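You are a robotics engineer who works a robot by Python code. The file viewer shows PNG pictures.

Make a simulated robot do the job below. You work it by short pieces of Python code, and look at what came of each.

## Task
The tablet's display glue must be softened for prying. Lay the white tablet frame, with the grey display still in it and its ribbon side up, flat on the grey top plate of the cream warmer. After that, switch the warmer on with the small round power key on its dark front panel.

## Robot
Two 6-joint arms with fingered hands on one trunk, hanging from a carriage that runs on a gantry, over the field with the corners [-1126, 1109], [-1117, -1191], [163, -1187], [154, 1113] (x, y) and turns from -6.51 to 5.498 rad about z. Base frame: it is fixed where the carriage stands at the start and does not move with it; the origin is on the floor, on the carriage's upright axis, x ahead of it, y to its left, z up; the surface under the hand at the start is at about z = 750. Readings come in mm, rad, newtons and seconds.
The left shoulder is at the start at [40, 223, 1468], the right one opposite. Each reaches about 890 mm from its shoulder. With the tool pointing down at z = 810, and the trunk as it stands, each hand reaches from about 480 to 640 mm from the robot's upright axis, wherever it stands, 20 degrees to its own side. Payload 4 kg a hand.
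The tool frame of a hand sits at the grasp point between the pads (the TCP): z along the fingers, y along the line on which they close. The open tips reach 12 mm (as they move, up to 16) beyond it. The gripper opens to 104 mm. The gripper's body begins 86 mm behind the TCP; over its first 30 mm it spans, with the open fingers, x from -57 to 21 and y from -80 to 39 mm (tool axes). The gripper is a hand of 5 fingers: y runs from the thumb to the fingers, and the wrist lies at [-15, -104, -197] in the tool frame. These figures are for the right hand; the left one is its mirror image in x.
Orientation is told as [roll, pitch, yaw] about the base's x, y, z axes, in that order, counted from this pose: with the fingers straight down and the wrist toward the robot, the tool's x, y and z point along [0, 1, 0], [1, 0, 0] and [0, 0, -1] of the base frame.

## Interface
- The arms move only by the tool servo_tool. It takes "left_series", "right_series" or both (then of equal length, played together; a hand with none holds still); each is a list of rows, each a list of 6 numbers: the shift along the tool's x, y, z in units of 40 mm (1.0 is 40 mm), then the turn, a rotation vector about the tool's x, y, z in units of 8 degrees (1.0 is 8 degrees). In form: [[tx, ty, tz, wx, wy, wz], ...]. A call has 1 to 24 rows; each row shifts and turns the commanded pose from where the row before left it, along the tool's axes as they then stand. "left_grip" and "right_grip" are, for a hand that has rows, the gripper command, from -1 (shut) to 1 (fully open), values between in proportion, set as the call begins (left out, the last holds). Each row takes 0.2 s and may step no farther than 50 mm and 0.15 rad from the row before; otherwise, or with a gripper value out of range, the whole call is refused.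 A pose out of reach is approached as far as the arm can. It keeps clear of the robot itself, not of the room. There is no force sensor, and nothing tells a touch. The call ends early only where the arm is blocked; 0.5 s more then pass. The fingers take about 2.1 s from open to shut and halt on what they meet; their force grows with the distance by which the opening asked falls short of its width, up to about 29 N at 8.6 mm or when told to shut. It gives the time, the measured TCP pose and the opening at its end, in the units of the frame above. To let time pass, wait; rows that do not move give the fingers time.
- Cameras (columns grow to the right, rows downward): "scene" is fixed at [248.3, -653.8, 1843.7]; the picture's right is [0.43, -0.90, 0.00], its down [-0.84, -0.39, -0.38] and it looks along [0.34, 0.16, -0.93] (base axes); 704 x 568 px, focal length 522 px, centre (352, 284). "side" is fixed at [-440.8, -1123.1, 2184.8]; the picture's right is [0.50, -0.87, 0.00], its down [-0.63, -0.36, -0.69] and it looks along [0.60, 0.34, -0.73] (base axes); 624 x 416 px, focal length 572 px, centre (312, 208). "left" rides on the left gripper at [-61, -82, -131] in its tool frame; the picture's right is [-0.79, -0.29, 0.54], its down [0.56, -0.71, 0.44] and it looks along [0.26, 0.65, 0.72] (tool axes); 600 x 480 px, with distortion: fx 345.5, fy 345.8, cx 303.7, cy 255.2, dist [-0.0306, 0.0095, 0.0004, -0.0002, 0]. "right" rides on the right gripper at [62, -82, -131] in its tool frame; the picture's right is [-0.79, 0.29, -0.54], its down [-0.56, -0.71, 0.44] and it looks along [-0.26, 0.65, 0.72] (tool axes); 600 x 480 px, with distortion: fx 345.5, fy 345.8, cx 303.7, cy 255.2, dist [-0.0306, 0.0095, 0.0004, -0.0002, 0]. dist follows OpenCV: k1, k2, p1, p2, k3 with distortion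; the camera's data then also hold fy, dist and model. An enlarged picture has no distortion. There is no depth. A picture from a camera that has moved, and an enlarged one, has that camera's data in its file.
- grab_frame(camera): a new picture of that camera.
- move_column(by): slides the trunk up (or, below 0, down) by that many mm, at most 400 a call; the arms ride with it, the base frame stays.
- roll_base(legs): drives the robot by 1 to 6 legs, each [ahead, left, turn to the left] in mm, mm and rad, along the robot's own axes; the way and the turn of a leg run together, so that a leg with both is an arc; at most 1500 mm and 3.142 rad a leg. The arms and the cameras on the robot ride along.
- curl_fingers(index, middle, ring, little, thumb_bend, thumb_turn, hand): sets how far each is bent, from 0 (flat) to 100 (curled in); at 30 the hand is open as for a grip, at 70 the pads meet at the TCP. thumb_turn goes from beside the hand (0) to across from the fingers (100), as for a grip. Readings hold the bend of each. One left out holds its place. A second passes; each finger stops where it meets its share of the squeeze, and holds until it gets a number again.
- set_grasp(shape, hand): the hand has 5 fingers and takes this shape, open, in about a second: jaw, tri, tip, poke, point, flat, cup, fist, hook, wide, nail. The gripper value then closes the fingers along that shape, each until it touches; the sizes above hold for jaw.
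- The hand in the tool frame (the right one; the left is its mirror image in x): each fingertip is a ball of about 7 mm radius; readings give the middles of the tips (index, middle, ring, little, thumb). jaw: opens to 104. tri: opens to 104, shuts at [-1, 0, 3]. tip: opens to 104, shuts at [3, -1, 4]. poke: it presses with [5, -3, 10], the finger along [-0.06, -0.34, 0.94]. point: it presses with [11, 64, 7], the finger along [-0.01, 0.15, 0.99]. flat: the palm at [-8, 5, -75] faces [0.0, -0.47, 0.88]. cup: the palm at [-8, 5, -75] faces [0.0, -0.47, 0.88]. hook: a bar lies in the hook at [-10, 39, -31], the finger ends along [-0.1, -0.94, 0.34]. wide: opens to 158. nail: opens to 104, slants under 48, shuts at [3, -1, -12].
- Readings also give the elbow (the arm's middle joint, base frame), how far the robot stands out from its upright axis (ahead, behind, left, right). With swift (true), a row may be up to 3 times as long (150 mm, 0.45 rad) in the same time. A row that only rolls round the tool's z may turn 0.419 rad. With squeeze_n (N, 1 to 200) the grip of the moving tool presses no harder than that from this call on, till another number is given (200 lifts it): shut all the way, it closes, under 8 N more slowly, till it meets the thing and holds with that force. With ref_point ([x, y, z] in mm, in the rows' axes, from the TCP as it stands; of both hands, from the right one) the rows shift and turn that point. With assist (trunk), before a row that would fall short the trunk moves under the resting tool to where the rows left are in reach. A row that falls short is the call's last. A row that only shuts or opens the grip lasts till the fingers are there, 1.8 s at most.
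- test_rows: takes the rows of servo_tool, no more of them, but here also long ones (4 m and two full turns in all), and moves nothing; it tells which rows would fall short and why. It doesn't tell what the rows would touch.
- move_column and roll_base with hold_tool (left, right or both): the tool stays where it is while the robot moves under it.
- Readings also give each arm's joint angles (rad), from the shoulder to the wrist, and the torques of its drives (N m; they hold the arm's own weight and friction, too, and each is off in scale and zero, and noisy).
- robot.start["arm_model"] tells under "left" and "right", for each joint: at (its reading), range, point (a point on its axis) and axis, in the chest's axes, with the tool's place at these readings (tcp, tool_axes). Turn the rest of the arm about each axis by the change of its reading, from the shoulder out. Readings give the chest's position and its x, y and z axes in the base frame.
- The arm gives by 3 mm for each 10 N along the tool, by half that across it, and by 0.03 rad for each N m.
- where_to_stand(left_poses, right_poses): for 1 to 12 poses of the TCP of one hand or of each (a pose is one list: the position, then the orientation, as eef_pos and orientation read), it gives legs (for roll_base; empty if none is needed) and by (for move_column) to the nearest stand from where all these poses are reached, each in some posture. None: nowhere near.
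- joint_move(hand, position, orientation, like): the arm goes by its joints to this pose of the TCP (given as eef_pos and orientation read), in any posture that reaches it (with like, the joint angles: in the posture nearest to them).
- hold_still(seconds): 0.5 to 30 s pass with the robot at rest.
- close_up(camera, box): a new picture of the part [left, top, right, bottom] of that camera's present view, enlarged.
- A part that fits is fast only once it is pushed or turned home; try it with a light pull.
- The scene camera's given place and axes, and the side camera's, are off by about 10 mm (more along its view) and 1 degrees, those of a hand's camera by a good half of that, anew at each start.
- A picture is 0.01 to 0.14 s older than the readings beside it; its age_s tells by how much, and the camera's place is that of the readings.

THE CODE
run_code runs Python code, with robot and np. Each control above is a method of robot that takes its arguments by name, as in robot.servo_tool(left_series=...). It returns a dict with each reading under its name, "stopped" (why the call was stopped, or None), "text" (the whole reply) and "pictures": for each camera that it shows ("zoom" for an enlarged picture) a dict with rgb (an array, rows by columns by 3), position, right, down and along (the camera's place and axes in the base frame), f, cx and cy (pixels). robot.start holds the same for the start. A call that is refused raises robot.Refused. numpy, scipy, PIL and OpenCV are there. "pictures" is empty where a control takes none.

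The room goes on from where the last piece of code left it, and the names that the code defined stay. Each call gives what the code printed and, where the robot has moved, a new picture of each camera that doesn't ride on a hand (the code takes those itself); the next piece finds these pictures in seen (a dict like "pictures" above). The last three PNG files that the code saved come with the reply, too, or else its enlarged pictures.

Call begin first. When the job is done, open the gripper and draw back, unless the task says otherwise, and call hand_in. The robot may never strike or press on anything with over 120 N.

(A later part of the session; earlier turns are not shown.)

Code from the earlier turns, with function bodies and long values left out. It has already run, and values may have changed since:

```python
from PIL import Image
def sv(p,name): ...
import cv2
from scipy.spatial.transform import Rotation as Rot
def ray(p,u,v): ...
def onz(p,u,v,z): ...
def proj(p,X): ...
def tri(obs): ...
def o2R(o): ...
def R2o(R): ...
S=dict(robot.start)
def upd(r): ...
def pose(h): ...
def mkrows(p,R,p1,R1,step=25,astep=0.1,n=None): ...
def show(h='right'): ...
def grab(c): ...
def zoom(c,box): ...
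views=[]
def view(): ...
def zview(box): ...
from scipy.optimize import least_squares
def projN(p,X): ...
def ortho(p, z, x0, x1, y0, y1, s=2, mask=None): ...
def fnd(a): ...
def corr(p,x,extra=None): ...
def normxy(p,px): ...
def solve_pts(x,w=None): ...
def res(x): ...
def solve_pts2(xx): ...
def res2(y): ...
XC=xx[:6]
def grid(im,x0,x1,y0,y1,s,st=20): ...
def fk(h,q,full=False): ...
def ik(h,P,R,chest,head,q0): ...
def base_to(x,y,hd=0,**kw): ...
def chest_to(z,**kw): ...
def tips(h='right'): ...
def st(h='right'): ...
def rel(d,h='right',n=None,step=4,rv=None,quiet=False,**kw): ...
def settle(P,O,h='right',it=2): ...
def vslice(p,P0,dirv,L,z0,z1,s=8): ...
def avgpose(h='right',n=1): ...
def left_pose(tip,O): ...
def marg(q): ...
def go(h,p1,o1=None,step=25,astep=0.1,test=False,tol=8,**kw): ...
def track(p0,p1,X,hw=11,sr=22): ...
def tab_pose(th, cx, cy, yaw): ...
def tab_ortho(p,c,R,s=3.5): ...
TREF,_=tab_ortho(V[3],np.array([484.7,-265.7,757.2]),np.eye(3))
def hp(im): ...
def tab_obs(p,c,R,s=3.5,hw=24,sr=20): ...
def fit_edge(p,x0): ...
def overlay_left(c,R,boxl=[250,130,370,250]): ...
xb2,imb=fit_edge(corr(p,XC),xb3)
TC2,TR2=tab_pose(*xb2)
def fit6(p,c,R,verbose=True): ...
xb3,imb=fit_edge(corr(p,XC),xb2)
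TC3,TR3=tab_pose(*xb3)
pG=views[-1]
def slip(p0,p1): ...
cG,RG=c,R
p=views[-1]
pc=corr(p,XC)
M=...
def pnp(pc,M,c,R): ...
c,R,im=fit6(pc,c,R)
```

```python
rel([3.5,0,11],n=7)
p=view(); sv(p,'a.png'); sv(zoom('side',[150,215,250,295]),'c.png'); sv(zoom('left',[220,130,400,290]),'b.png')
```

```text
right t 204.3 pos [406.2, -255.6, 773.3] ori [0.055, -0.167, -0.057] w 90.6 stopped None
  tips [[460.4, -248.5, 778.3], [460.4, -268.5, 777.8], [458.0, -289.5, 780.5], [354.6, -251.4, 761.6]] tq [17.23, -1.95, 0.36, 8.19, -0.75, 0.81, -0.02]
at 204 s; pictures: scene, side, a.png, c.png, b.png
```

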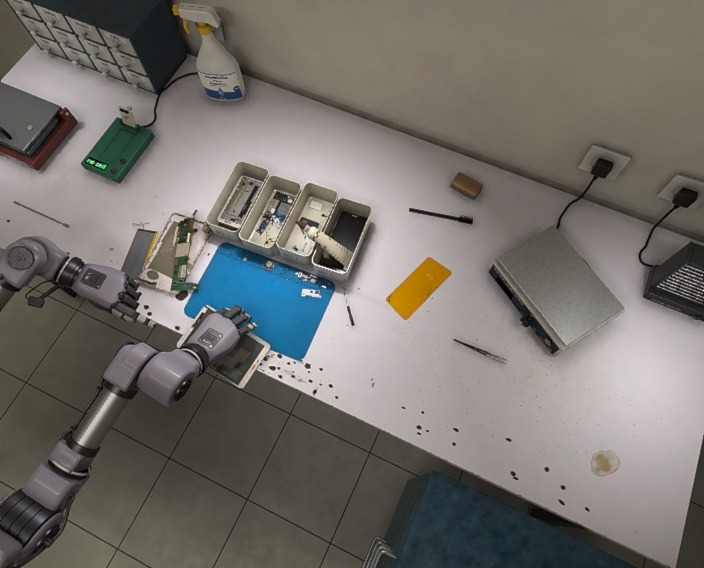

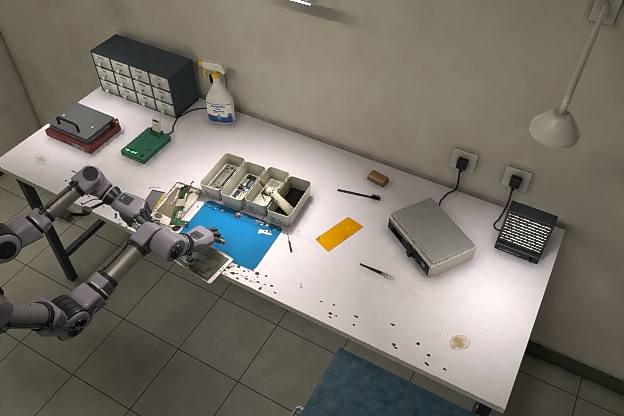

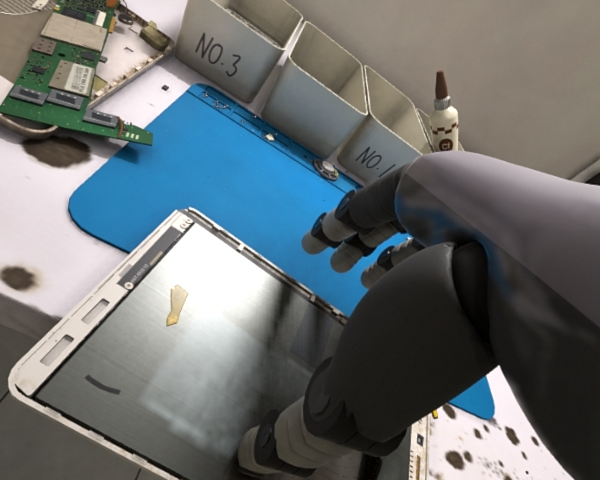

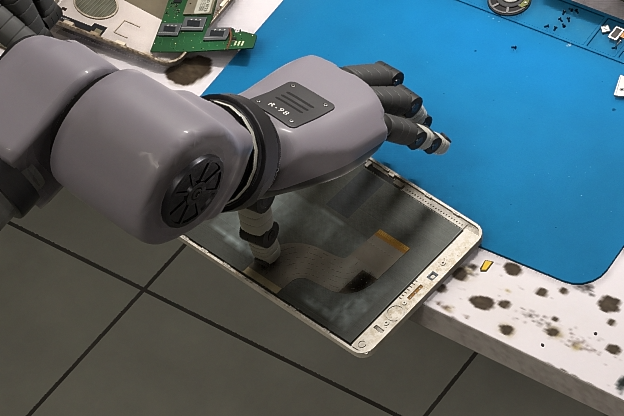

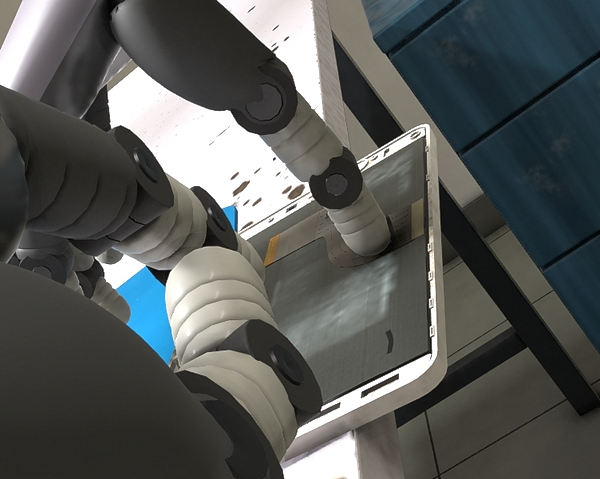

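```python
rel([2,0,5],n=4); rel([0,0,25],n=5)
upd(robot.hold_still(seconds=0.5)); p=view()
xe,im=fit_edge(corr(p,XC),[0.04,391,-258,-0.125])
box=(310,520,-400,-130)
Image.fromarray(grid(ortho(corr(p,XC),756.5,*box,3)[0],*box,3)).save('a.png'); sv(zoom('side',[150,215,250,295]),'c.png')
```

```text
right t 205.5 pos [408.9, -252.7, 777.8] ori [0.055, -0.167, -0.055] w 94.8 stopped None
  tips [[463.1, -245.5, 782.8], [463.1, -265.5, 782.3], [460.8, -286.5, 785.0], [355.5, -249.6, 765.1]] tq [17.56, -1.66, 0.11, 7.91, -0.67, 0.92, -0.02]
right t 206.9 pos [409.4, -254.3, 803.2] ori [0.055, -0.169, -0.055] w 94.8 stopped None
  tips [[463.6, -247.1, 808.4], [463.6, -267.1, 807.8], [461.3, -288.0, 810.5], [356.0, -251.2, 790.4]] tq [17.86, -1.69, 0.4, 7.61, -0.54, 0.85, -0.07]
[   0.036  390.966 -259.453   -0.117] 9 [1.3 0.5 7.1 4.2 0.5 0.4 0.4 0.5 0.3 0.4 0.  0.1 0.5 0.  0.  0.  0.1 0.1]
at 208 s; pictures: scene, side, a.png, c.png
```

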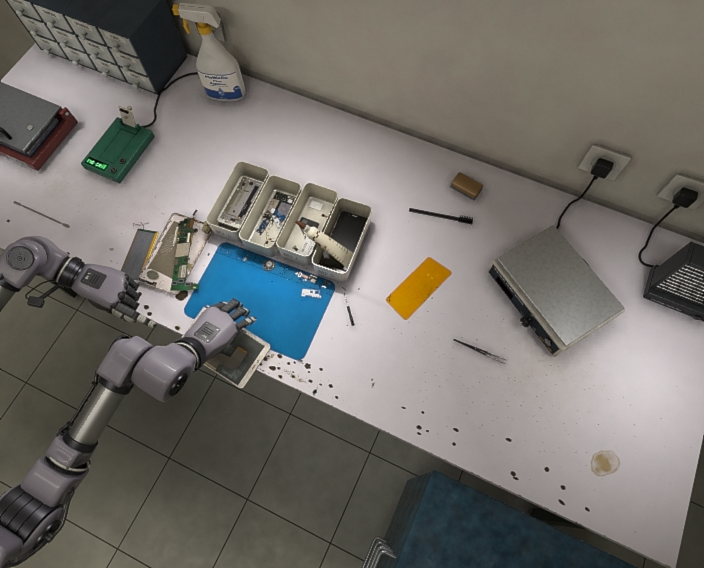

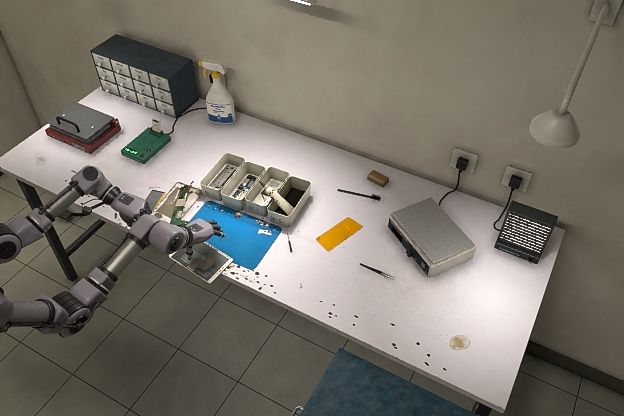

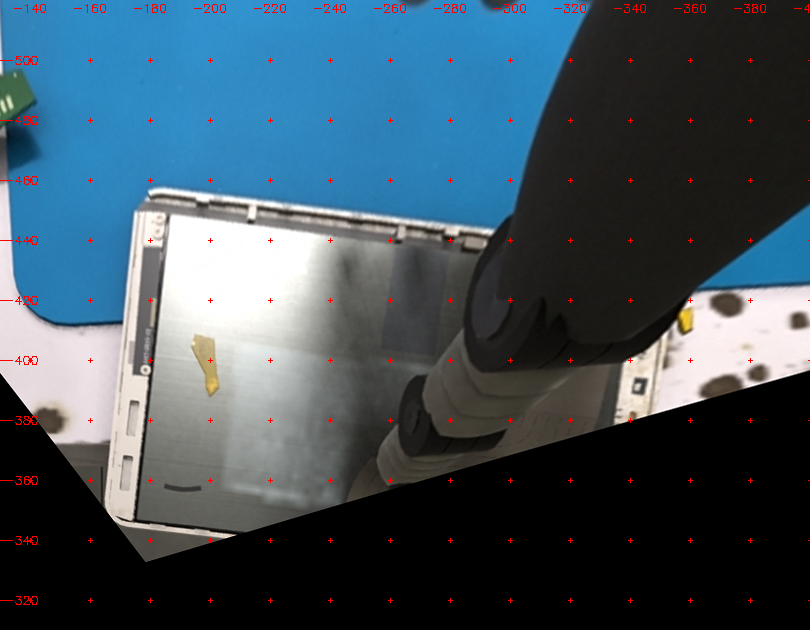

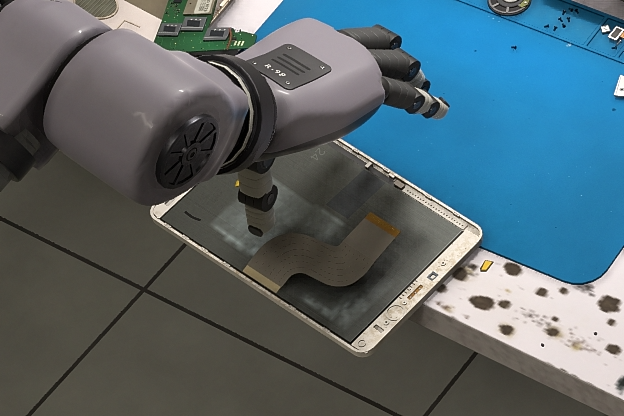

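```python
iG=[i for i,v in enumerate(views) if v is pG][0]
c,R=cG,RG
for i in (iG,iG+1,iG+2):
    v=views[i]
    if i==iG+2:
        R=Rot.from_euler('xyz',[0.03,-0.25,-0.09]).as_matrix(); c=np.array([398,-259,762.])
    c,R,im=fit6(corr(v,XC),c,R)
    print('  in tool frame: centre',(v['tR'].T@(c-v['tp'])).round(1),'near top',(v['tR'].T@(c+R@[-55.5,4,0]-v['tp'])).round(1),'far top',(v['tR'].T@(c+R@[55.5,4,0]-v['tp'])).round(1),'tcp',v['tp'])
Image.fromarray(np.hstack([views[i]['rgb'] for i in (iG,iG+1,iG+2)])).save('a.png')
```

```text
fit6 [ 400.2 -259.1  761.9] [-0.006 -0.185 -0.06 ] 10 [0.5 1.6 1.1 0.2 0.6 0.  8.1 3.5 0.  0.1 0.2 0.1 0.3 0.3 0.1 0.  0.3 0.2 7.3 8.6]
  in tool frame: centre [-5.1  0.7 -7.5] near top [ -1.  -54.8  -6.3] far top [-1.3 56.2 -8.2] tcp [ 401.1 -253.6  754.7]
fit6 [ 401.8 -259.6  761.6] [ 0.011 -0.196 -0.072] 11 [0.9 0.2 1.1 0.4 1.6 0.2 0.  0.  8.9 4.6 0.4 0.4 0.1 0.  0.1 0.4 0.1 0.  0.2 0.1 0.  0. ]
  in tool frame: centre [-5.7  2.  -5.1] near top [ -1.  -53.4  -3.2] far top [-2.3 57.6 -6.6] tcp [ 400.9 -253.6  756.6]
fit6 [ 399.8 -259.4  766.4] [ 0.013 -0.302 -0.068] 13 [0.7 0.3 0.3 1.3 1.2 0.  0.4 0.4 0.1 0.1 9.7 4.2 0.2 0.  0.  0.  0.1 0.3 0.1 0.  0.1 0.5 0.5 0.  0.  0. ]
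  in tool frame: centre [-5.4 -4.4 -3. ] near top [ -1.2 -59.4   4.4] far top [ -1.5  50.7 -10. ] tcp [ 404.9 -254.2  764.5]
at 208 s; pictures: a.png
```

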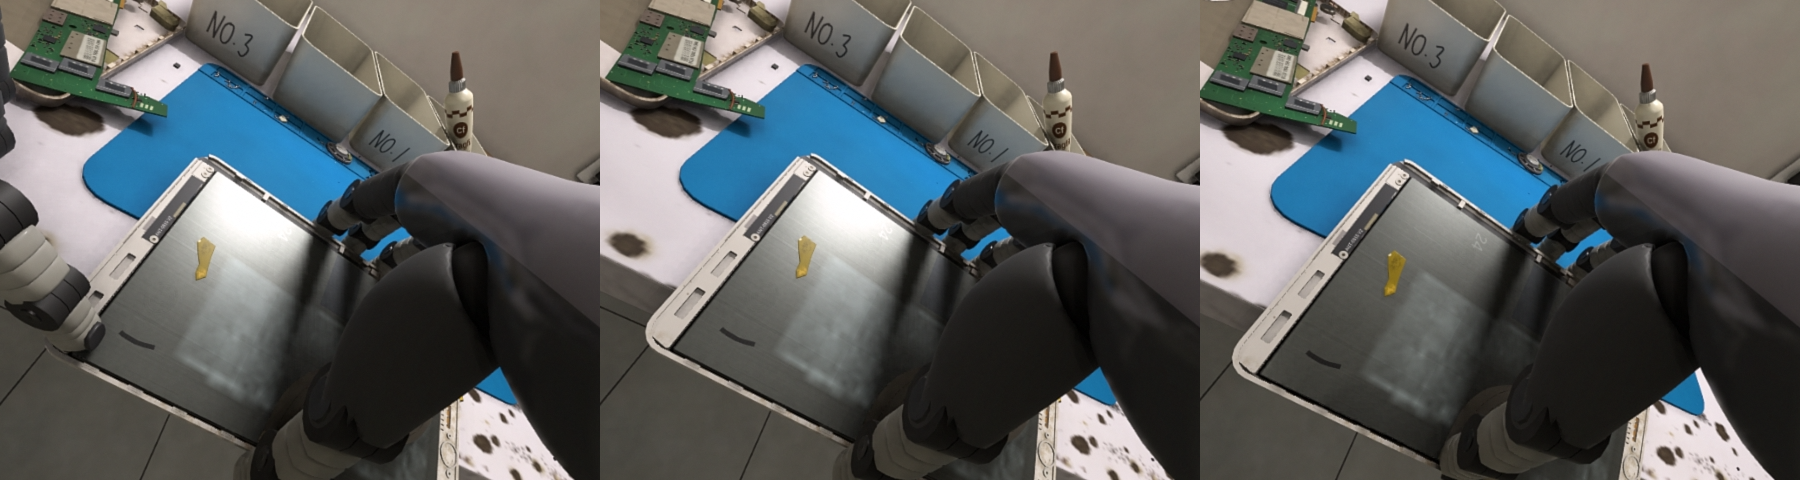

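```python
RPU=np.array([[0,-1,0],[0,0,-1],[1,0,0.]]).T
def Rpu(yaw,up,roll=0): return Rot.from_euler('z',yaw).as_matrix()@Rot.from_euler('y',-up).as_matrix()@Rot.from_euler('x',roll).as_matrix()@RPU
print(np.linalg.det(RPU),R2o(Rpu(-0.117,0.15)))
Ppick=np.array([352.5,-236,753]);Pplace=np.array([734.8,-788.5,828])
seeds=[[0.2,0.2,0,1.4,0,-0.8,2.6],[0.2,0.2,0,1.4,0,-0.8,-2.6],[0.2,0.2,0,1.4,2.4,0.8,0.3],[0.2,0.2,0,1.4,-2.4,0.8,-0.3],[0.2,0.2,0,1.4,1.5,0.6,1.5],[0.2,0.2,0,1.4,-1.5,0.6,-1.5]]
def allik(P,R,ch,hd):
    o=[]
    for s_ in seeds:
        q,e_,pts=ik('right',P,R,np.array(ch,float),hd,s_)
        if e_<0.5 and not any(np.abs(q-x[0]).max()<0.05 for x in o): o.append((q,pts[3].round()))
    return o
for ch,hd in [([100,-350,1250],0),([100,-450,1250],0),([100,-520,1250],0.2),([30,-450,1250],0.2)]:
    print('place',ch,hd); 
    for q in allik(Pplace,Rpu(-0.595,0.15),ch,hd): print('   ',q)
for ch,hd in [([-300,0,1220],0),([-330,-200,1220],0.45),([-300,-100,1220],0.45),([-300,100,1220],0)]:
    print('pick',ch,hd)
    for q in allik(Ppick,Rpu(-0.117,0.12),ch,hd): print('   ',q)
```

```text
1.0 [ 3.142  1.421 -0.117]
place [100, -350, 1250] 0
    (array([ 0.276,  0.093,  0.   ,  1.145, -0.821, -0.628, -2.047]), array([ 262., -605.,  929.]))
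    (array([0.259, 0.316, 0.   , 1.397, 2.754, 0.786, 0.81 ]), array([ 253., -680.,  942.]))
place [100, -450, 1250] 0
    (array([ 0.266, -0.101,  0.   ,  1.151, -1.062, -0.69 , -1.965]), array([ 259., -638.,  928.]))
    (array([0.245, 0.082, 0.   , 1.478, 2.524, 0.861, 0.807]), array([ 252., -701.,  925.]))
place [100, -520, 1250] 0.2
    (array([0.131, 0.136, 0.   , 1.637, 2.455, 1.041, 0.959]), array([ 266., -762.,  916.]))
    (array([ 0.153, -0.061,  0.   ,  1.302, -1.069, -0.854, -1.871]), array([ 260., -694.,  915.]))
place [30, -450, 1250] 0.2
    (array([0.314, 0.298, 0.   , 1.345, 2.597, 0.919, 0.986]), array([ 261., -734.,  946.]))
    (array([ 0.336,  0.107,  0.   ,  1.041, -0.943, -0.755, -1.833]), array([ 259., -669.,  937.]))
pick [-300, 0, 1220] 0
    (array([ 0.215, -0.166,  0.   ,  1.158, -0.614, -0.375, -2.627]), array([-158., -166.,  895.]))
pick [-330, -200, 1220] 0.45
    (array([ 0.163, -0.103,  0.   ,  1.157, -1.114, -0.625, -1.894]), array([-136., -314.,  887.]))
    (array([0.141, 0.074, 0.   , 1.491, 2.515, 0.795, 0.839]), array([-115., -372.,  885.]))
pick [-300, -100, 1220] 0.45
    (array([-0.046,  0.05 ,  0.   ,  1.416, -0.874, -0.612, -2.011]), array([-146., -293.,  875.]))
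    (array([-0.06 ,  0.313,  0.   ,  1.678,  2.71 ,  0.806,  0.898]), array([-111., -374.,  891.]))
pick [-300, 100, 1220] 0
    (array([ 0.219,  0.027,  0.   ,  1.214, -0.213, -0.401, -2.866]), array([-156., -132.,  891.]))
at 208 s; pictures: none, as the robot has not moved
```

```python
go('right',[400,-270,850],[0,-0.1,-0.06])
p,R=pose('left'); go('left',p+[-20,60,70])
bx,by,bh=S['robot x, y, heading']
PL=np.r_[np.array([bx,by])+Rot.from_euler('z',bh).apply([430,400,0])[:2],S['chest position'][2]-315]
go('left',PL,[0,0,bh],test=True); go('left',PL,[0,0,bh])
go('right',[280,-340,860],[0,0,-0.15])
base_to(-320,-60,0.0)
go('right',[190,-400,860],[0,0,0])
```

```text
right t 210.4 pos [400.7, -269.8, 848.6] ori [0.004, -0.099, -0.063] w 94.8 stopped None
left t 212.3 pos [344.5, -3.5, 865.2] ori [0.001, -0.427, -1.501] w 0.0 stopped None
every row is in reach
left fingertips at the last pose, as now bent (base frame): [[333.0, 328.0, 905.0], [266.0, 360.0, 963.0], [268.0, 376.0, 967.0], [268.0, 392.0, 972.0], [301.0, 327.0, 932.0]]
left t 216.4 pos [273.2, 350.4, 906.0] ori [0.004, -0.001, -0.155] w 0.0 stopped None
right t 218.1 pos [281.7, -338.9, 860.8] ori [-0.002, -0.004, -0.151] w 94.8 stopped None
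base [-312.4, -66.9, -0.003] None
right t 219.9 pos [229.7, -348.3, 860.1] ori [-0.001, -0.003, 0.001] w 94.8 stopped None
right t 220.9 pos [189.6, -399.4, 861.6] ori [-0.001, -0.003, 0.003] w 94.8 stopped None
at 221 s; pictures: scene, side
```

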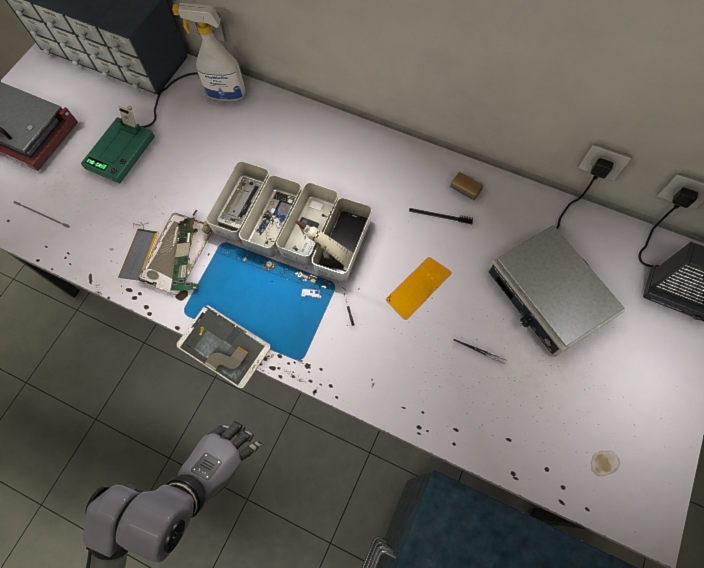

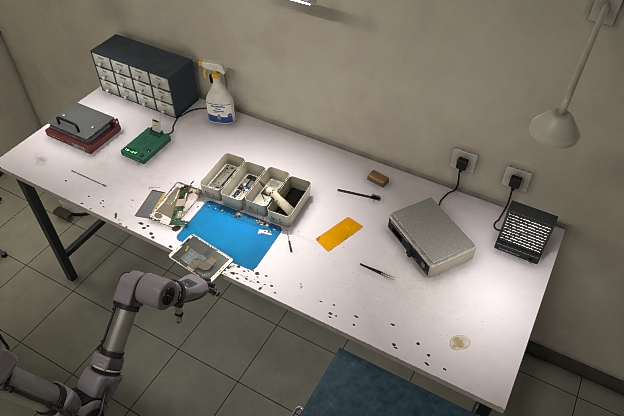

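```python
base_to(-450,-90,0.45)
r=upd(robot.set_grasp(shape='tri',hand='right')); print(S['right_fingertips'],S['right_bend'])
Rp=Rpu(-0.117,0.10)
ch=np.array(S['chest position']);hd=S['robot x, y, heading'][2]
q,e_,pts=ik('right',[150,-236,800],Rp,ch,hd,[-0.046,0.05,0,1.416,-0.874,-0.612,-2.011]);print(q,e_)
r=upd(robot.joint_move(hand='right',position=[150,-236,800],orientation=[float(x) for x in R2o(Rp)],like=[float(x) for x in q])); show(); print(S['right_joint angles'])
for g in (-0.3,-0.55,-0.7,-0.88,-1):
    r=upd(robot.servo_tool(right_series=[[0]*6]*2,right_grip=g));print(g,S['right_gripper_width'],S['right_fingertips'])
    if g==-0.88: sv(grab('right'),'a.png'); sv(zoom('side',[60,230,200,350]),'b.png')
```

```text
base [-442.1, -119.4, 0.448] None
right t 222.9 pos [153.7, -196.6, 860.1] ori [-0.002, -0.002, 0.459] w 94.8 stopped None
[[12.0, 57.9, 2.9], [-9.6, 58.9, 3.8], [-26.5, -7.1, -52.8], [-41.2, -10.2, -55.9], [-0.5, -59.3, 1.8]] [31.0, 30.0, 94.0, 92.0, 34.0, 98.0]
[-0.187 -0.098  0.     1.746 -0.815 -0.743 -2.263] 2.2057477503024941e-13
right t 227.1 pos [150.3, -235.8, 799.4] ori [3.087, 1.474, -0.17] w 96.4 stopped None
[-0.185, -0.096, 0.0, 1.74, -0.817, -0.745, -2.262]
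-0.3 37.0 [[8.2, 25.0, 4.1], [-9.8, 26.6, 2.7], [-26.0, -7.0, -54.5], [-42.1, -9.6, -61.7], [-0.3, -26.6, 2.3]]
-0.55 25.5 [[7.0, 17.8, 2.9], [-9.4, 19.5, 3.6], [-26.0, -7.0, -54.5], [-42.1, -9.6, -61.7], [0.5, -17.9, 2.2]]
-0.7 17.0 [[6.7, 15.0, 4.9], [-9.6, 14.6, 3.8], [-26.0, -7.0, -54.5], [-41.7, -8.5, -61.7], [0.6, -14.8, 2.1]]
-0.88 5.7 [[5.3, 11.1, 3.6], [-9.3, 11.0, 3.9], [-26.0, -7.0, -54.5], [-41.8, -9.7, -62.0], [0.3, -10.9, 3.1]]
-1 0.1 [[6.6, 5.2, 4.0], [-10.2, 1.8, 1.9], [-25.4, -6.9, -59.0], [-41.6, -8.5, -64.8], [-0.2, -2.2, 1.7]]
at 234 s; pictures: scene, side, a.png, b.png
```

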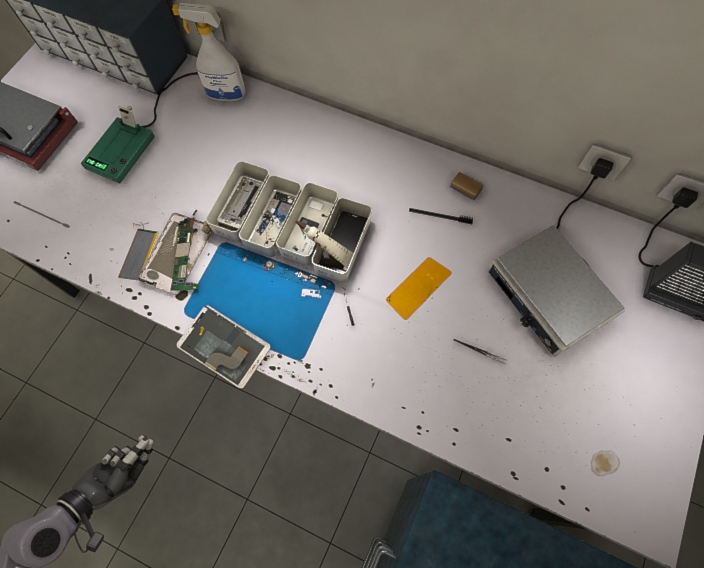

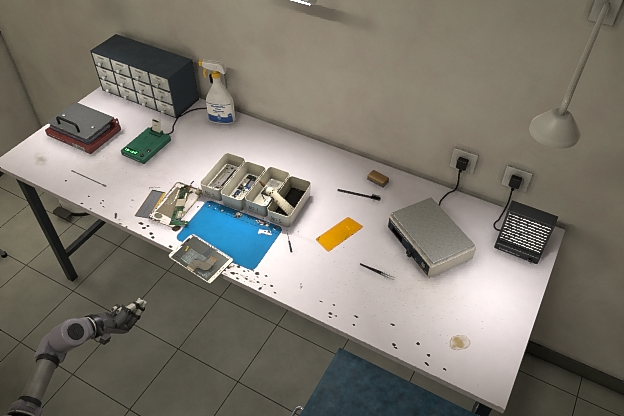

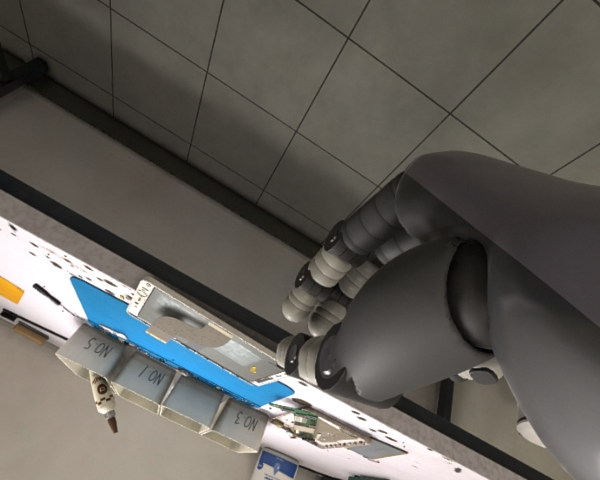

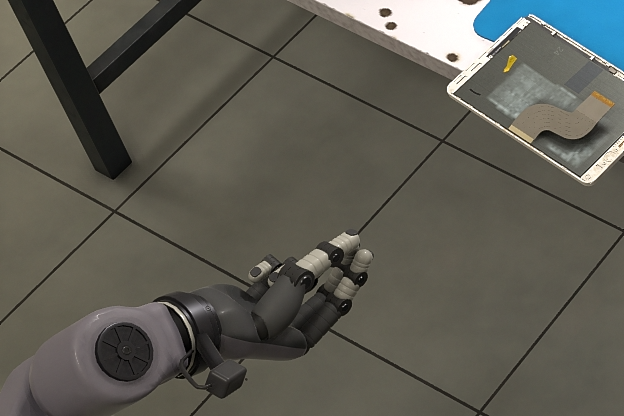

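```python
r=upd(robot.servo_tool(right_series=[[0]*6]*2,right_grip=-0.3))
base_to(-315,-90,0.45)
TC,TR=tab_pose(0.033,391,-259.5,-0.117); TC=TC+[0,0,0.6]
Rp=Rpu(-0.117,0.033+0.07,-0.06)
Pp=TC+TR@[-36.5-3.3,19.5,-3]
print(Pp)
go('right',Pp+TR@[-60,0,30],Rp); go('right',Pp+TR@[-50,0,0.5],Rp,step=10)
t=go('right',Pp,Rp,test=True); t=go('right',Pp+[0,0,110],Rpu(-0.117,0.2,-0.2),test=True)
upd(robot.hold_still(seconds=0.6)); p=view(); sv(p,'a.png'); print(S['right_joint angles'])
FE=[(50,53),(50,3),(46,83),(0,62),(-40,64),(-48,10),(12,83),(-18,84),(52,69),(10,64),(12,-84),(-2,-84),(-34,-84),(50,-20),(-48,-17),(50,-78),(-50,-78),(30,4),(30,-14)]
c,R,im=fit6(corr(p,XC),TC,TR); Image.fromarray(np.hstack([TREF,im])).save('b.png')
print('tips in tablet frame',((tips()-c)@R).round(1).tolist()); print('by model',((tips()-TC)@TR).round(1).tolist())
```

```text
base [-310.1, -86.6, 0.455] None
right t 237.1 pos [279.5, -205.2, 800.0] ori [-3.141, 1.469, -0.115] w 33.9 stopped None
[ 353.661 -235.487  752.397]
right t 238.7 pos [291.5, -228.2, 780.8] ori [2.62, 1.455, -0.642] w 33.9 stopped None
right t 239.8 pos [304.8, -230.6, 751.0] ori [2.601, 1.447, -0.663] w 33.9 stopped None
every row is in reach
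right fingertips at the last pose, as now bent (base frame): [[360.0, -244.0, 728.0], [362.0, -226.0, 727.0], [302.0, -202.0, 752.0], [297.0, -185.0, 753.0], [355.0, -233.0, 778.0]]
every row is in reach
right fingertips at the last pose, as now bent (base frame): [[361.0, -248.0, 840.0], [364.0, -231.0, 837.0], [303.0, -202.0, 853.0], [299.0, -185.0, 851.0], [353.0, -229.0, 887.0]]
[-0.138, 0.017, 0.0, 1.503, -0.925, -0.658, -2.04]
fit6 [ 388.4 -258.   756.8] [ 0.02  -0.036 -0.126] 11 [0.6 0.6 0.2 0.2 3.5 0.1 5.  1.8 0.  1.  0.1 0.6 0.2 0.5 6.9 6.5 0.2 0.2 1.1 0.5 2.3 0.7]
tips in tablet frame [[-80.7, 5.4, -27.0], [-81.6, 25.4, -29.2], [-141.9, 42.7, -2.3], [-149.2, 58.8, -1.9], [-85.3, 18.3, 22.9]]
by model [[-83.1, 7.8, -26.8], [-83.8, 27.8, -28.7], [-144.1, 45.2, -1.8], [-151.2, 61.4, -1.1], [-87.7, 19.9, 23.2]]
at 240 s; pictures: scene, side, a.png, b.png
```

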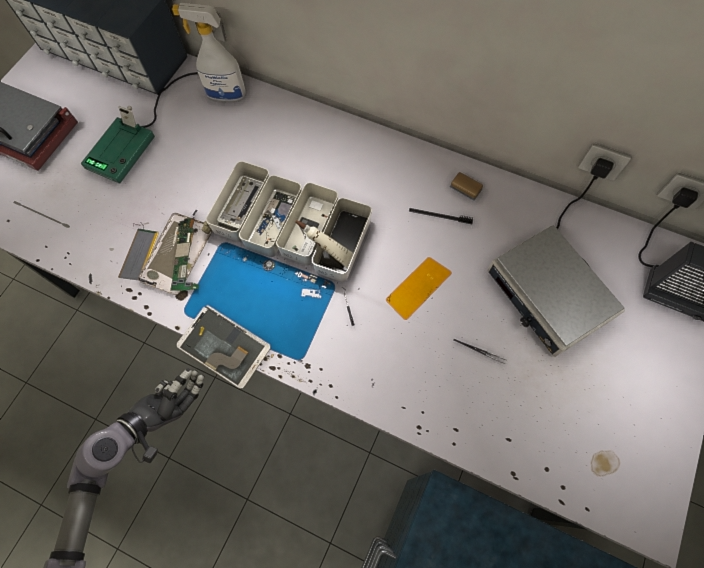

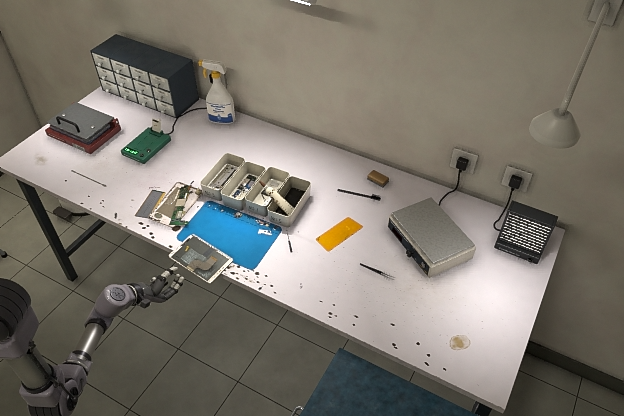

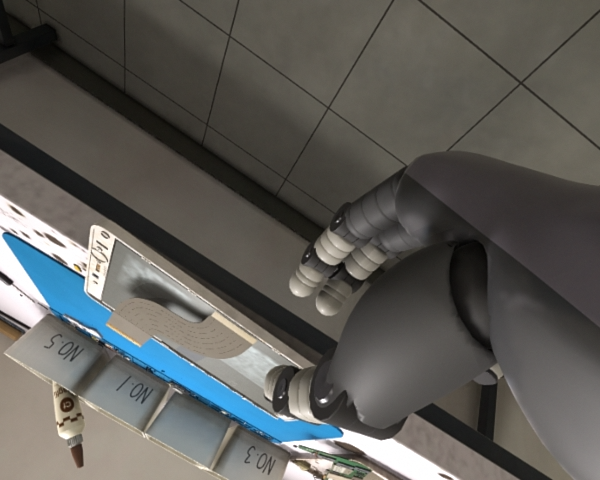

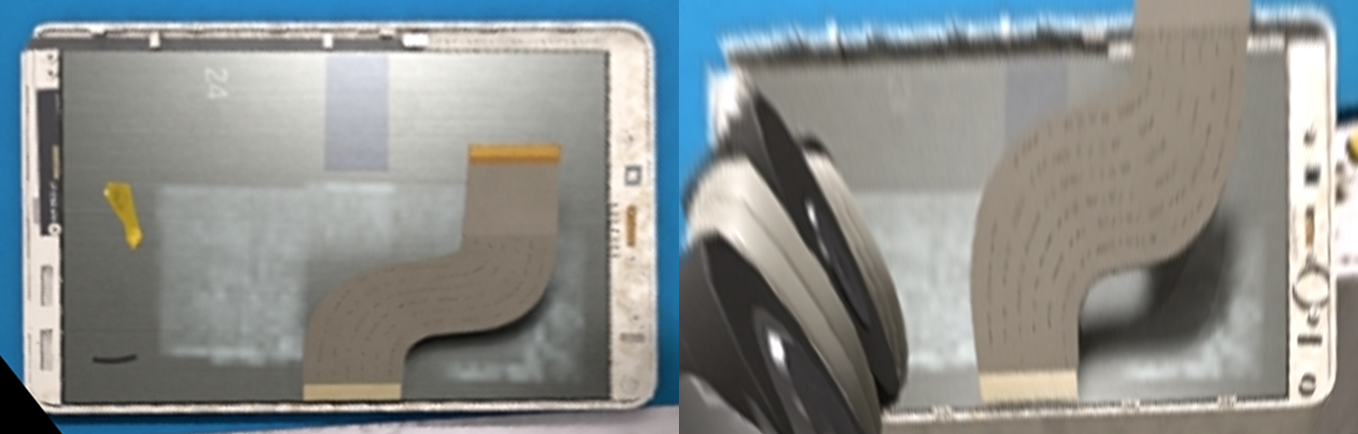

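```python
p,R=pose('right'); rel(Pp+TR@[-18,0,0.7]-p,n=6)
r=upd(robot.servo_tool(right_series=[[0]*6]*2,right_grip=-0.55)); 
p,R=pose('right'); rel(Pp+TR@[-0.5,0,0.7]-p,n=6)
upd(robot.hold_still(seconds=0.5))
print('by model',((tips()-TC)@TR).round(1).tolist())
p=view(); sv(Image and {'rgb':p['rgb'][::-1,::-1].copy()},'a.png'); sv(zoom('side',[130,215,250,305]),'b.png'); sv(zoom('scene',[150,280,290,420]),'c.png')
```

```text
right t 242.1 pos [335.9, -232.7, 752.5] ori [2.591, 1.448, -0.672] w 33.9 stopped None
  tips [[341.5, -244.3, 728.8], [343.1, -224.2, 727.1], [284.4, -200.1, 752.2], [336.7, -231.7, 778.8]] tq [8.53, 1.12, 0.27, 8.36, -0.98, 0.34, -0.08]
right t 244.7 pos [354.0, -234.9, 753.8] ori [2.594, 1.448, -0.668] w 22.3 stopped None
  tips [[359.2, -243.7, 735.8], [360.4, -227.5, 735.0], [302.2, -202.3, 752.8], [355.7, -233.8, 774.3]] tq [9.25, 2.59, 0.19, 7.93, -0.93, 0.32, -0.15]
by model [[-33.9, 11.8, -19.5], [-34.7, 28.0, -20.4], [-94.9, 46.3, -0.8], [-101.7, 62.4, 0.5], [-37.3, 21.4, 19.0]]
at 245 s; pictures: scene, side, a.png, b.png, c.png
```

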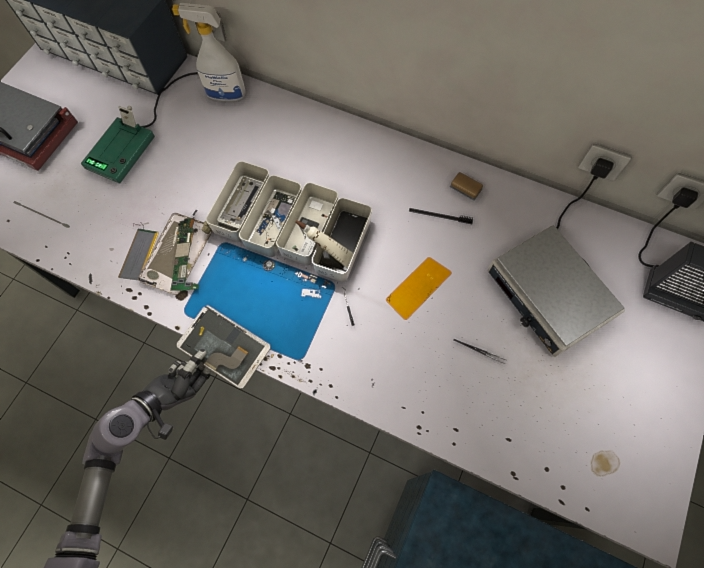

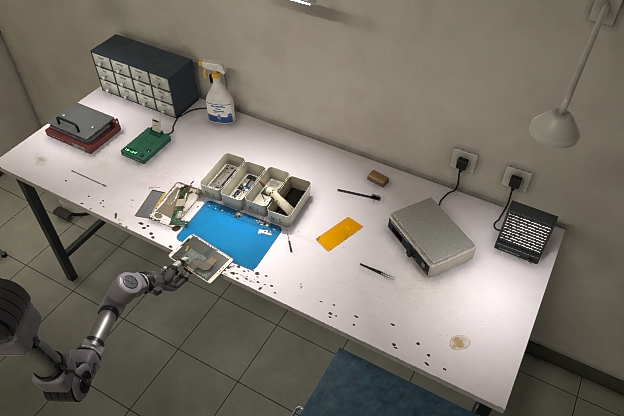

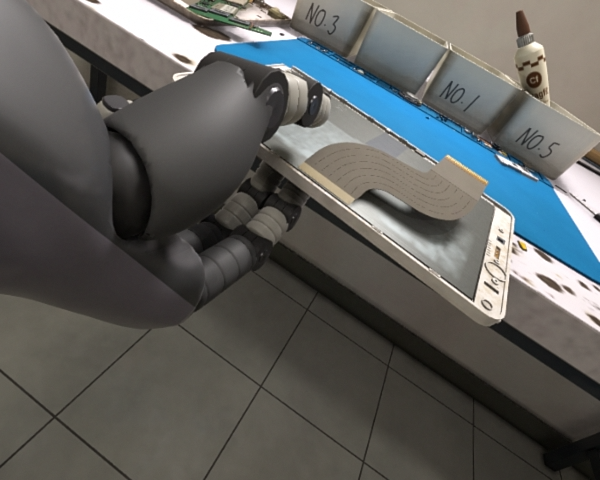

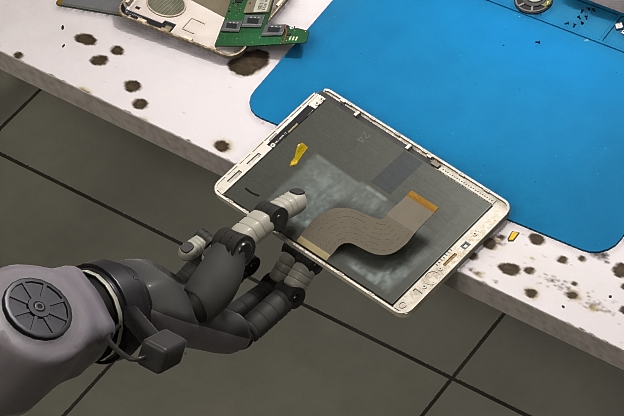

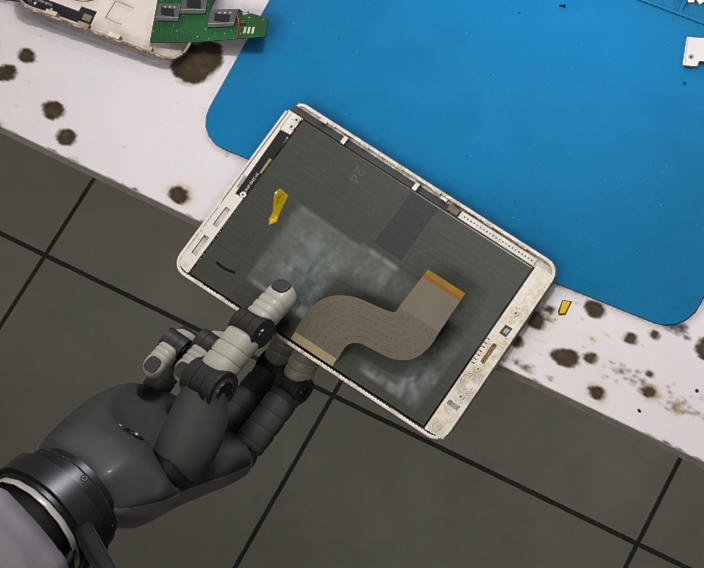

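```python
rel([0,0,-1.5],n=1)
r=upd(robot.servo_tool(right_series=[[0]*6]*6,right_grip=-1,squeeze_n=29)); upd(robot.hold_still(seconds=0.5)); print(S['right_gripper_width'],S['right_fingertips'],S['right_joint torques'])
print('by model',((tips()-TC)@TR).round(1).tolist())
def flip(p): return {'rgb':p['rgb'][::-1,::-1].copy()}
pP=view(); sv(flip(pP),'a.png'); sv(zoom('side',[130,215,250,305]),'b.png'); sv(zoom('scene',[150,280,290,420]),'c.png')
```

```text
right t 245.8 pos [352.8, -234.1, 751.7] ori [2.593, 1.446, -0.668] w 22.3 stopped None
  tips [[358.1, -242.9, 733.8], [359.2, -226.7, 732.9], [300.9, -201.5, 750.6], [354.5, -233.0, 772.2]] tq [9.63, 2.99, -0.08, 8.06, -1.09, 0.44, -0.07]
0.3 [[5.7, 7.4, 3.2], [-10.0, 5.8, 2.6], [-26.5, -4.8, -64.8], [-42.7, -8.6, -70.0], [-1.0, -6.9, 1.7]] [9.74, 2.73, 0.46, 8.33, -1.24, 0.5, -0.09]
by model [[-37.4, 14.6, -10.9], [-38.0, 30.4, -10.3], [-105.8, 47.8, -5.6], [-111.2, 64.3, -3.3], [-39.8, 22.3, 2.9]]
at 248 s; pictures: scene, side, a.png, b.png, c.png
```

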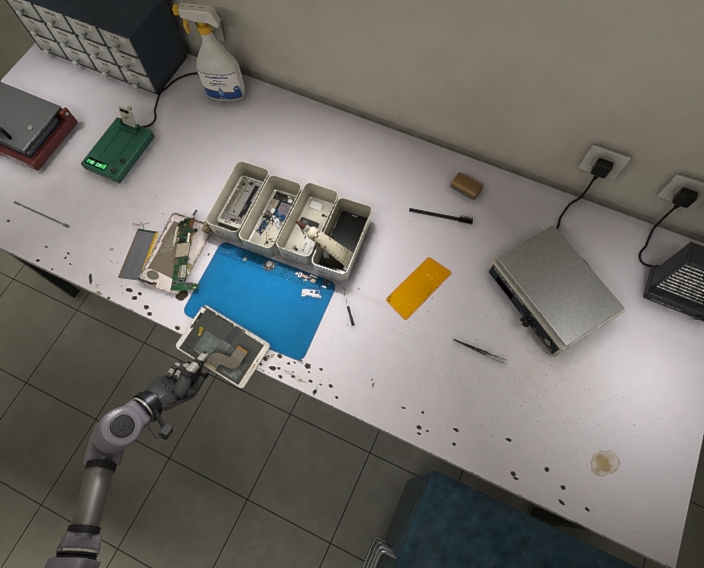

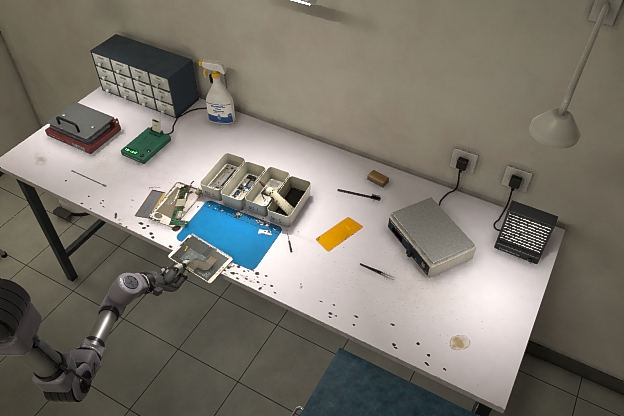

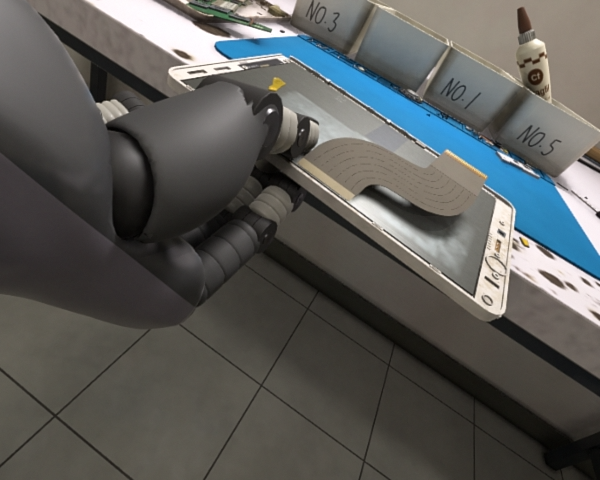

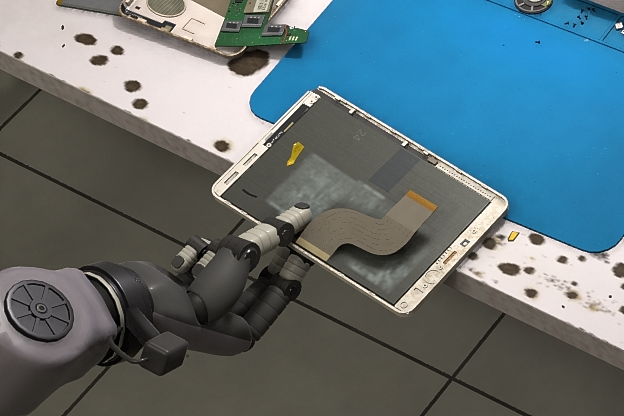

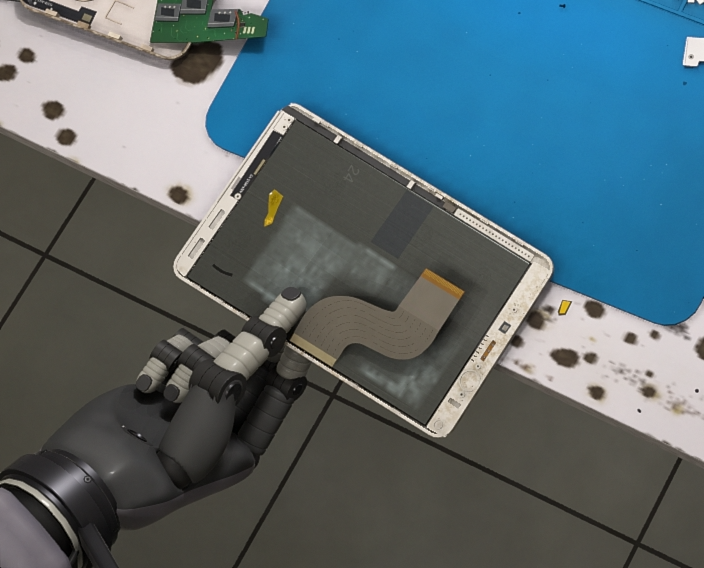

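```python
pO=views[-2]; pOc=corr(pO,XC)
gO=cv2.cvtColor(pO['rgb'],cv2.COLOR_RGB2GRAY)
mask=np.zeros((480,600),np.uint8)
def poly(ptsl): return np.array([proj(pOc,TC+TR@[a_,b_,0]) for a_,b_ in ptsl]).round().astype(np.int32)
cv2.fillPoly(mask,[poly([(-52,-78),(52,-78),(52,-88),(-52,-88)])],255)
cv2.fillPoly(mask,[poly([(44,50),(52,50),(52,-20),(44,-20)])],255)
cv2.fillPoly(mask,[poly([(-55,-78),(-55,8),(-49,8),(-49,-78)])],255)
pts0=cv2.goodFeaturesToTrack(gO,40,0.03,5,mask=mask)
def bp(u,v):
    o,d=ray(pOc,u,v); n=TR[:,2]; t=(TC-o)@n/(d@n); return TR.T@(o+t*d-TC)
L3=np.array([bp(*q[0]) for q in pts0])
state={'c':pO['tR'].T@(TC-pO['tp']),'R':pO['tR'].T@TR}
def inhand(p,verbose=True):
    pc=corr(p,XC); c=p['tp']+p['tR']@state['c']; R=p['tR']@state['R']
    g=cv2.cvtColor(p['rgb'],cv2.COLOR_RGB2GRAY)
    for it in range(3):
        a_=projN(pOc,L3@TR.T+TC); b_=projN(pc,L3@R.T+c)
        H,_=cv2.findHomography(a_,b_); gw=cv2.warpPerspective(gO,H,(600,480),flags=cv2.INTER_CUBIC)
        obs=[]
        for k,u in enumerate(b_):
            u0,v0=np.round(u).astype(int);hw=6;sr=9 if it==0 else 4
            if not(20<u0<580 and 20<v0<460): continue
            T=cv2.resize(gw[v0-hw:v0+hw+1,u0-hw:u0+hw+1].astype(np.float32),None,fx=3,fy=3,interpolation=cv2.INTER_CUBIC)
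            I=cv2.resize(g[v0-hw-sr:v0+hw+sr+1,u0-hw-sr:u0+hw+sr+1].astype(np.float32),None,fx=3,fy=3,interpolation=cv2.INTER_CUBIC)
            _,sc_,_,l=cv2.minMaxLoc(cv2.matchTemplate(I,T,cv2.TM_CCOEFF_NORMED))
            if sc_>0.6: obs.append((L3[k],u+np.array(l)/3-sr))
        A_=np.array([o[0] for o in obs]);B_=np.array([o[1] for o in obs])
        def f(x): return (projN(pc,A_@(Rot.from_rotvec(x[3:]).as_matrix()@R).T+c+x[:3])-B_).ravel()
        s=least_squares(f,np.zeros(6),loss='cauchy',f_scale=0.5,x_scale=[1,1,1,.01,.01,.01])
        c=c+s.x[:3];R=Rot.from_rotvec(s.x[3:]).as_matrix()@R
    state['c']=p['tR'].T@(c-p['tp']);state['R']=p['tR'].T@R
    if verbose: print('t',S['time'],'centre',c.round(1),'rpy',Rot.from_matrix(R).as_euler('xyz'),'| TCP in tablet',(R.T@(p['tp']-c)).round(1),'rel',Rot.from_matrix(R.T@p['tR']@RPU.T).as_euler('xyz'),'n',len(obs),'res',np.median(np.abs(s.fun)).round(2))
    return c,R
print(len(L3)); inhand(pO); inhand(pP)
rel([0,0,4],n=3,quiet=True); inhand(view())
rel([0,0,4],n=3,quiet=True); inhand(view())
upd(robot.hold_still(seconds=1.5)); p=view(); inhand(p); print(S['right_fingertips'],S['right_joint torques'])
sv(flip(p),'a.png'); sv(zoom('side',[130,215,250,305]),'b.png')
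```

```text
35
t 248.4 centre [ 390.8 -259.5  756.6] rpy [ 0.004 -0.033 -0.117] | TCP in tablet [-39.6  20.   -1.4] rel [-0.069 -0.074  0.001] n 35 res 0.0
t 248.4 centre [ 390.8 -257.2  757.9] rpy [ 0.013 -0.059 -0.098] | TCP in tablet [-40.6  19.4  -4.5] rel [-0.078 -0.045 -0.022] n 35 res 0.04
t 249.3 centre [ 390.3 -258.2  762.2] rpy [ 0.017 -0.057 -0.095] | TCP in tablet [-39.7  19.4  -4.1] rel [-0.083 -0.047 -0.024] n 31 res 0.04
t 250.2 centre [ 389.5 -258.   766. ] rpy [ 0.019 -0.059 -0.096] | TCP in tablet [-38.6  19.3  -4.6] rel [-0.085 -0.045 -0.021] n 31 res 0.02
t 251.7 centre [ 389.  -258.1  766.5] rpy [ 0.025 -0.066 -0.103] | TCP in tablet [-38.2  19.1  -4.9] rel [-0.09  -0.038 -0.015] n 31 res 0.03
[[5.7, 7.4, 3.2], [-10.0, 5.9, 3.7], [-27.3, -3.3, -65.3], [-42.9, -6.4, -71.0], [-1.0, -6.9, 1.7]] [9.77, 2.85, 0.25, 8.5, -1.3, 0.54, -0.14]
at 252 s; pictures: scene, side, a.png, b.png
```

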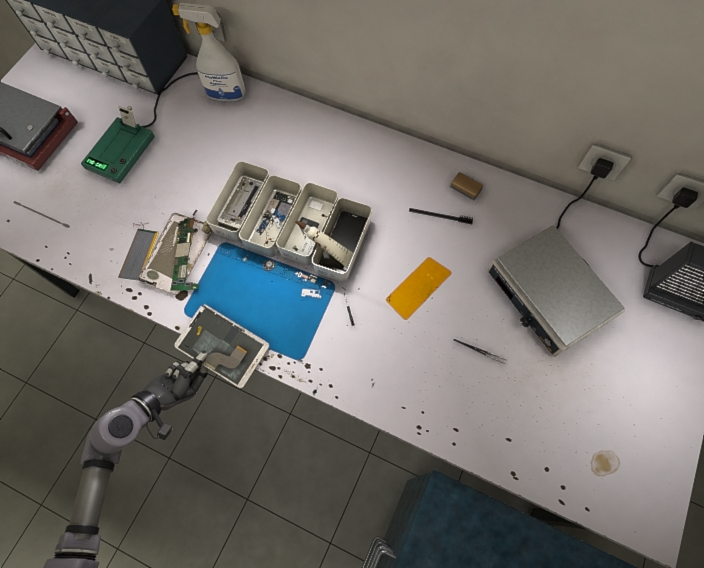

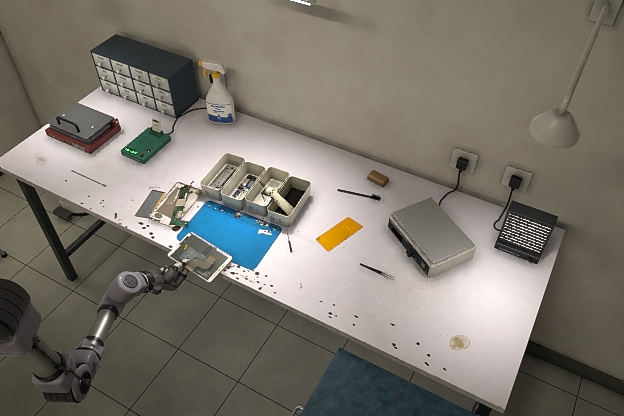

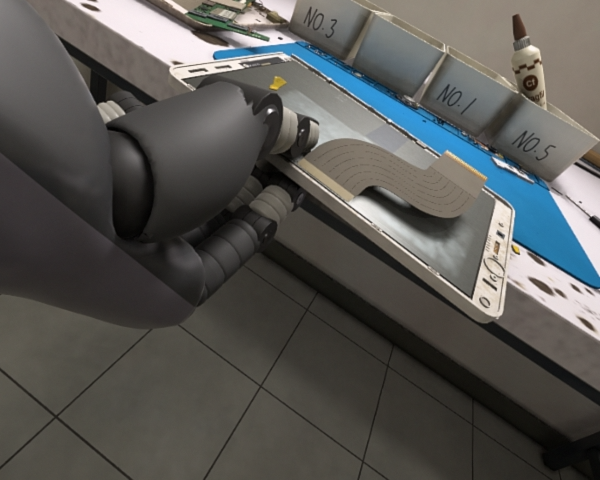

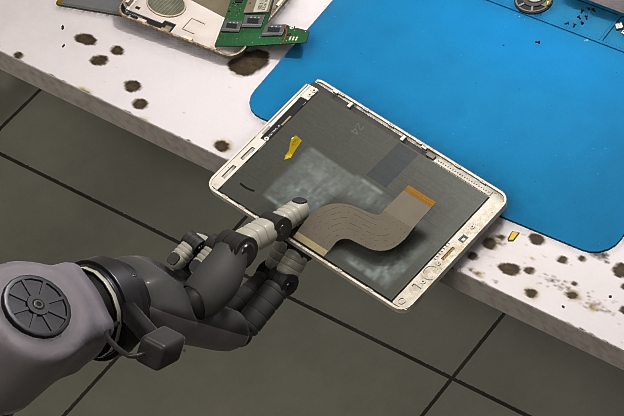

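```python
rel([1,0,4],n=3,rv=Rot.from_euler('z',-0.1).apply([-0.025,0.06,0]),quiet=True); inhand(view())
for k in range(3):
    upd(robot.hold_still(seconds=1.5)); p=view(); inhand(p)
print(S['right_fingertips'],S['right_joint torques'])
sv(flip(p),'a.png')
```

```text
t 252.8 centre [ 391.1 -257.4  768.4] rpy [ 0.003 -0.006 -0.093] | TCP in tablet [-40.1  18.8  -4.4] rel [-0.091 -0.037 -0.021] n 30 res 0.02
t 254.3 centre [ 391.5 -257.6  767.4] rpy [ 0.058 -0.008 -0.082] | TCP in tablet [-40.3  19.2  -4.4] rel [-0.146 -0.037 -0.031] n 31 res 0.08
t 255.8 centre [ 391.5 -257.5  767.4] rpy [ 0.057 -0.007 -0.083] | TCP in tablet [-40.2  19.1  -4.3] rel [-0.146 -0.037 -0.031] n 30 res 0.06
t 257.3 centre [ 391.3 -257.8  767.8] rpy [ 0.038 -0.008 -0.096] | TCP in tablet [-40.4  18.9  -4.3] rel [-0.126 -0.035 -0.018] n 31 res 0.12
[[5.7, 7.4, 3.2], [-8.9, 5.5, 4.4], [-27.3, -3.3, -65.3], [-42.9, -6.4, -71.0], [-0.6, -7.3, 1.6]] [10.21, 2.52, -0.27, 9.07, -1.42, 0.65, -0.11]
at 257 s; pictures: scene, side, a.png
```

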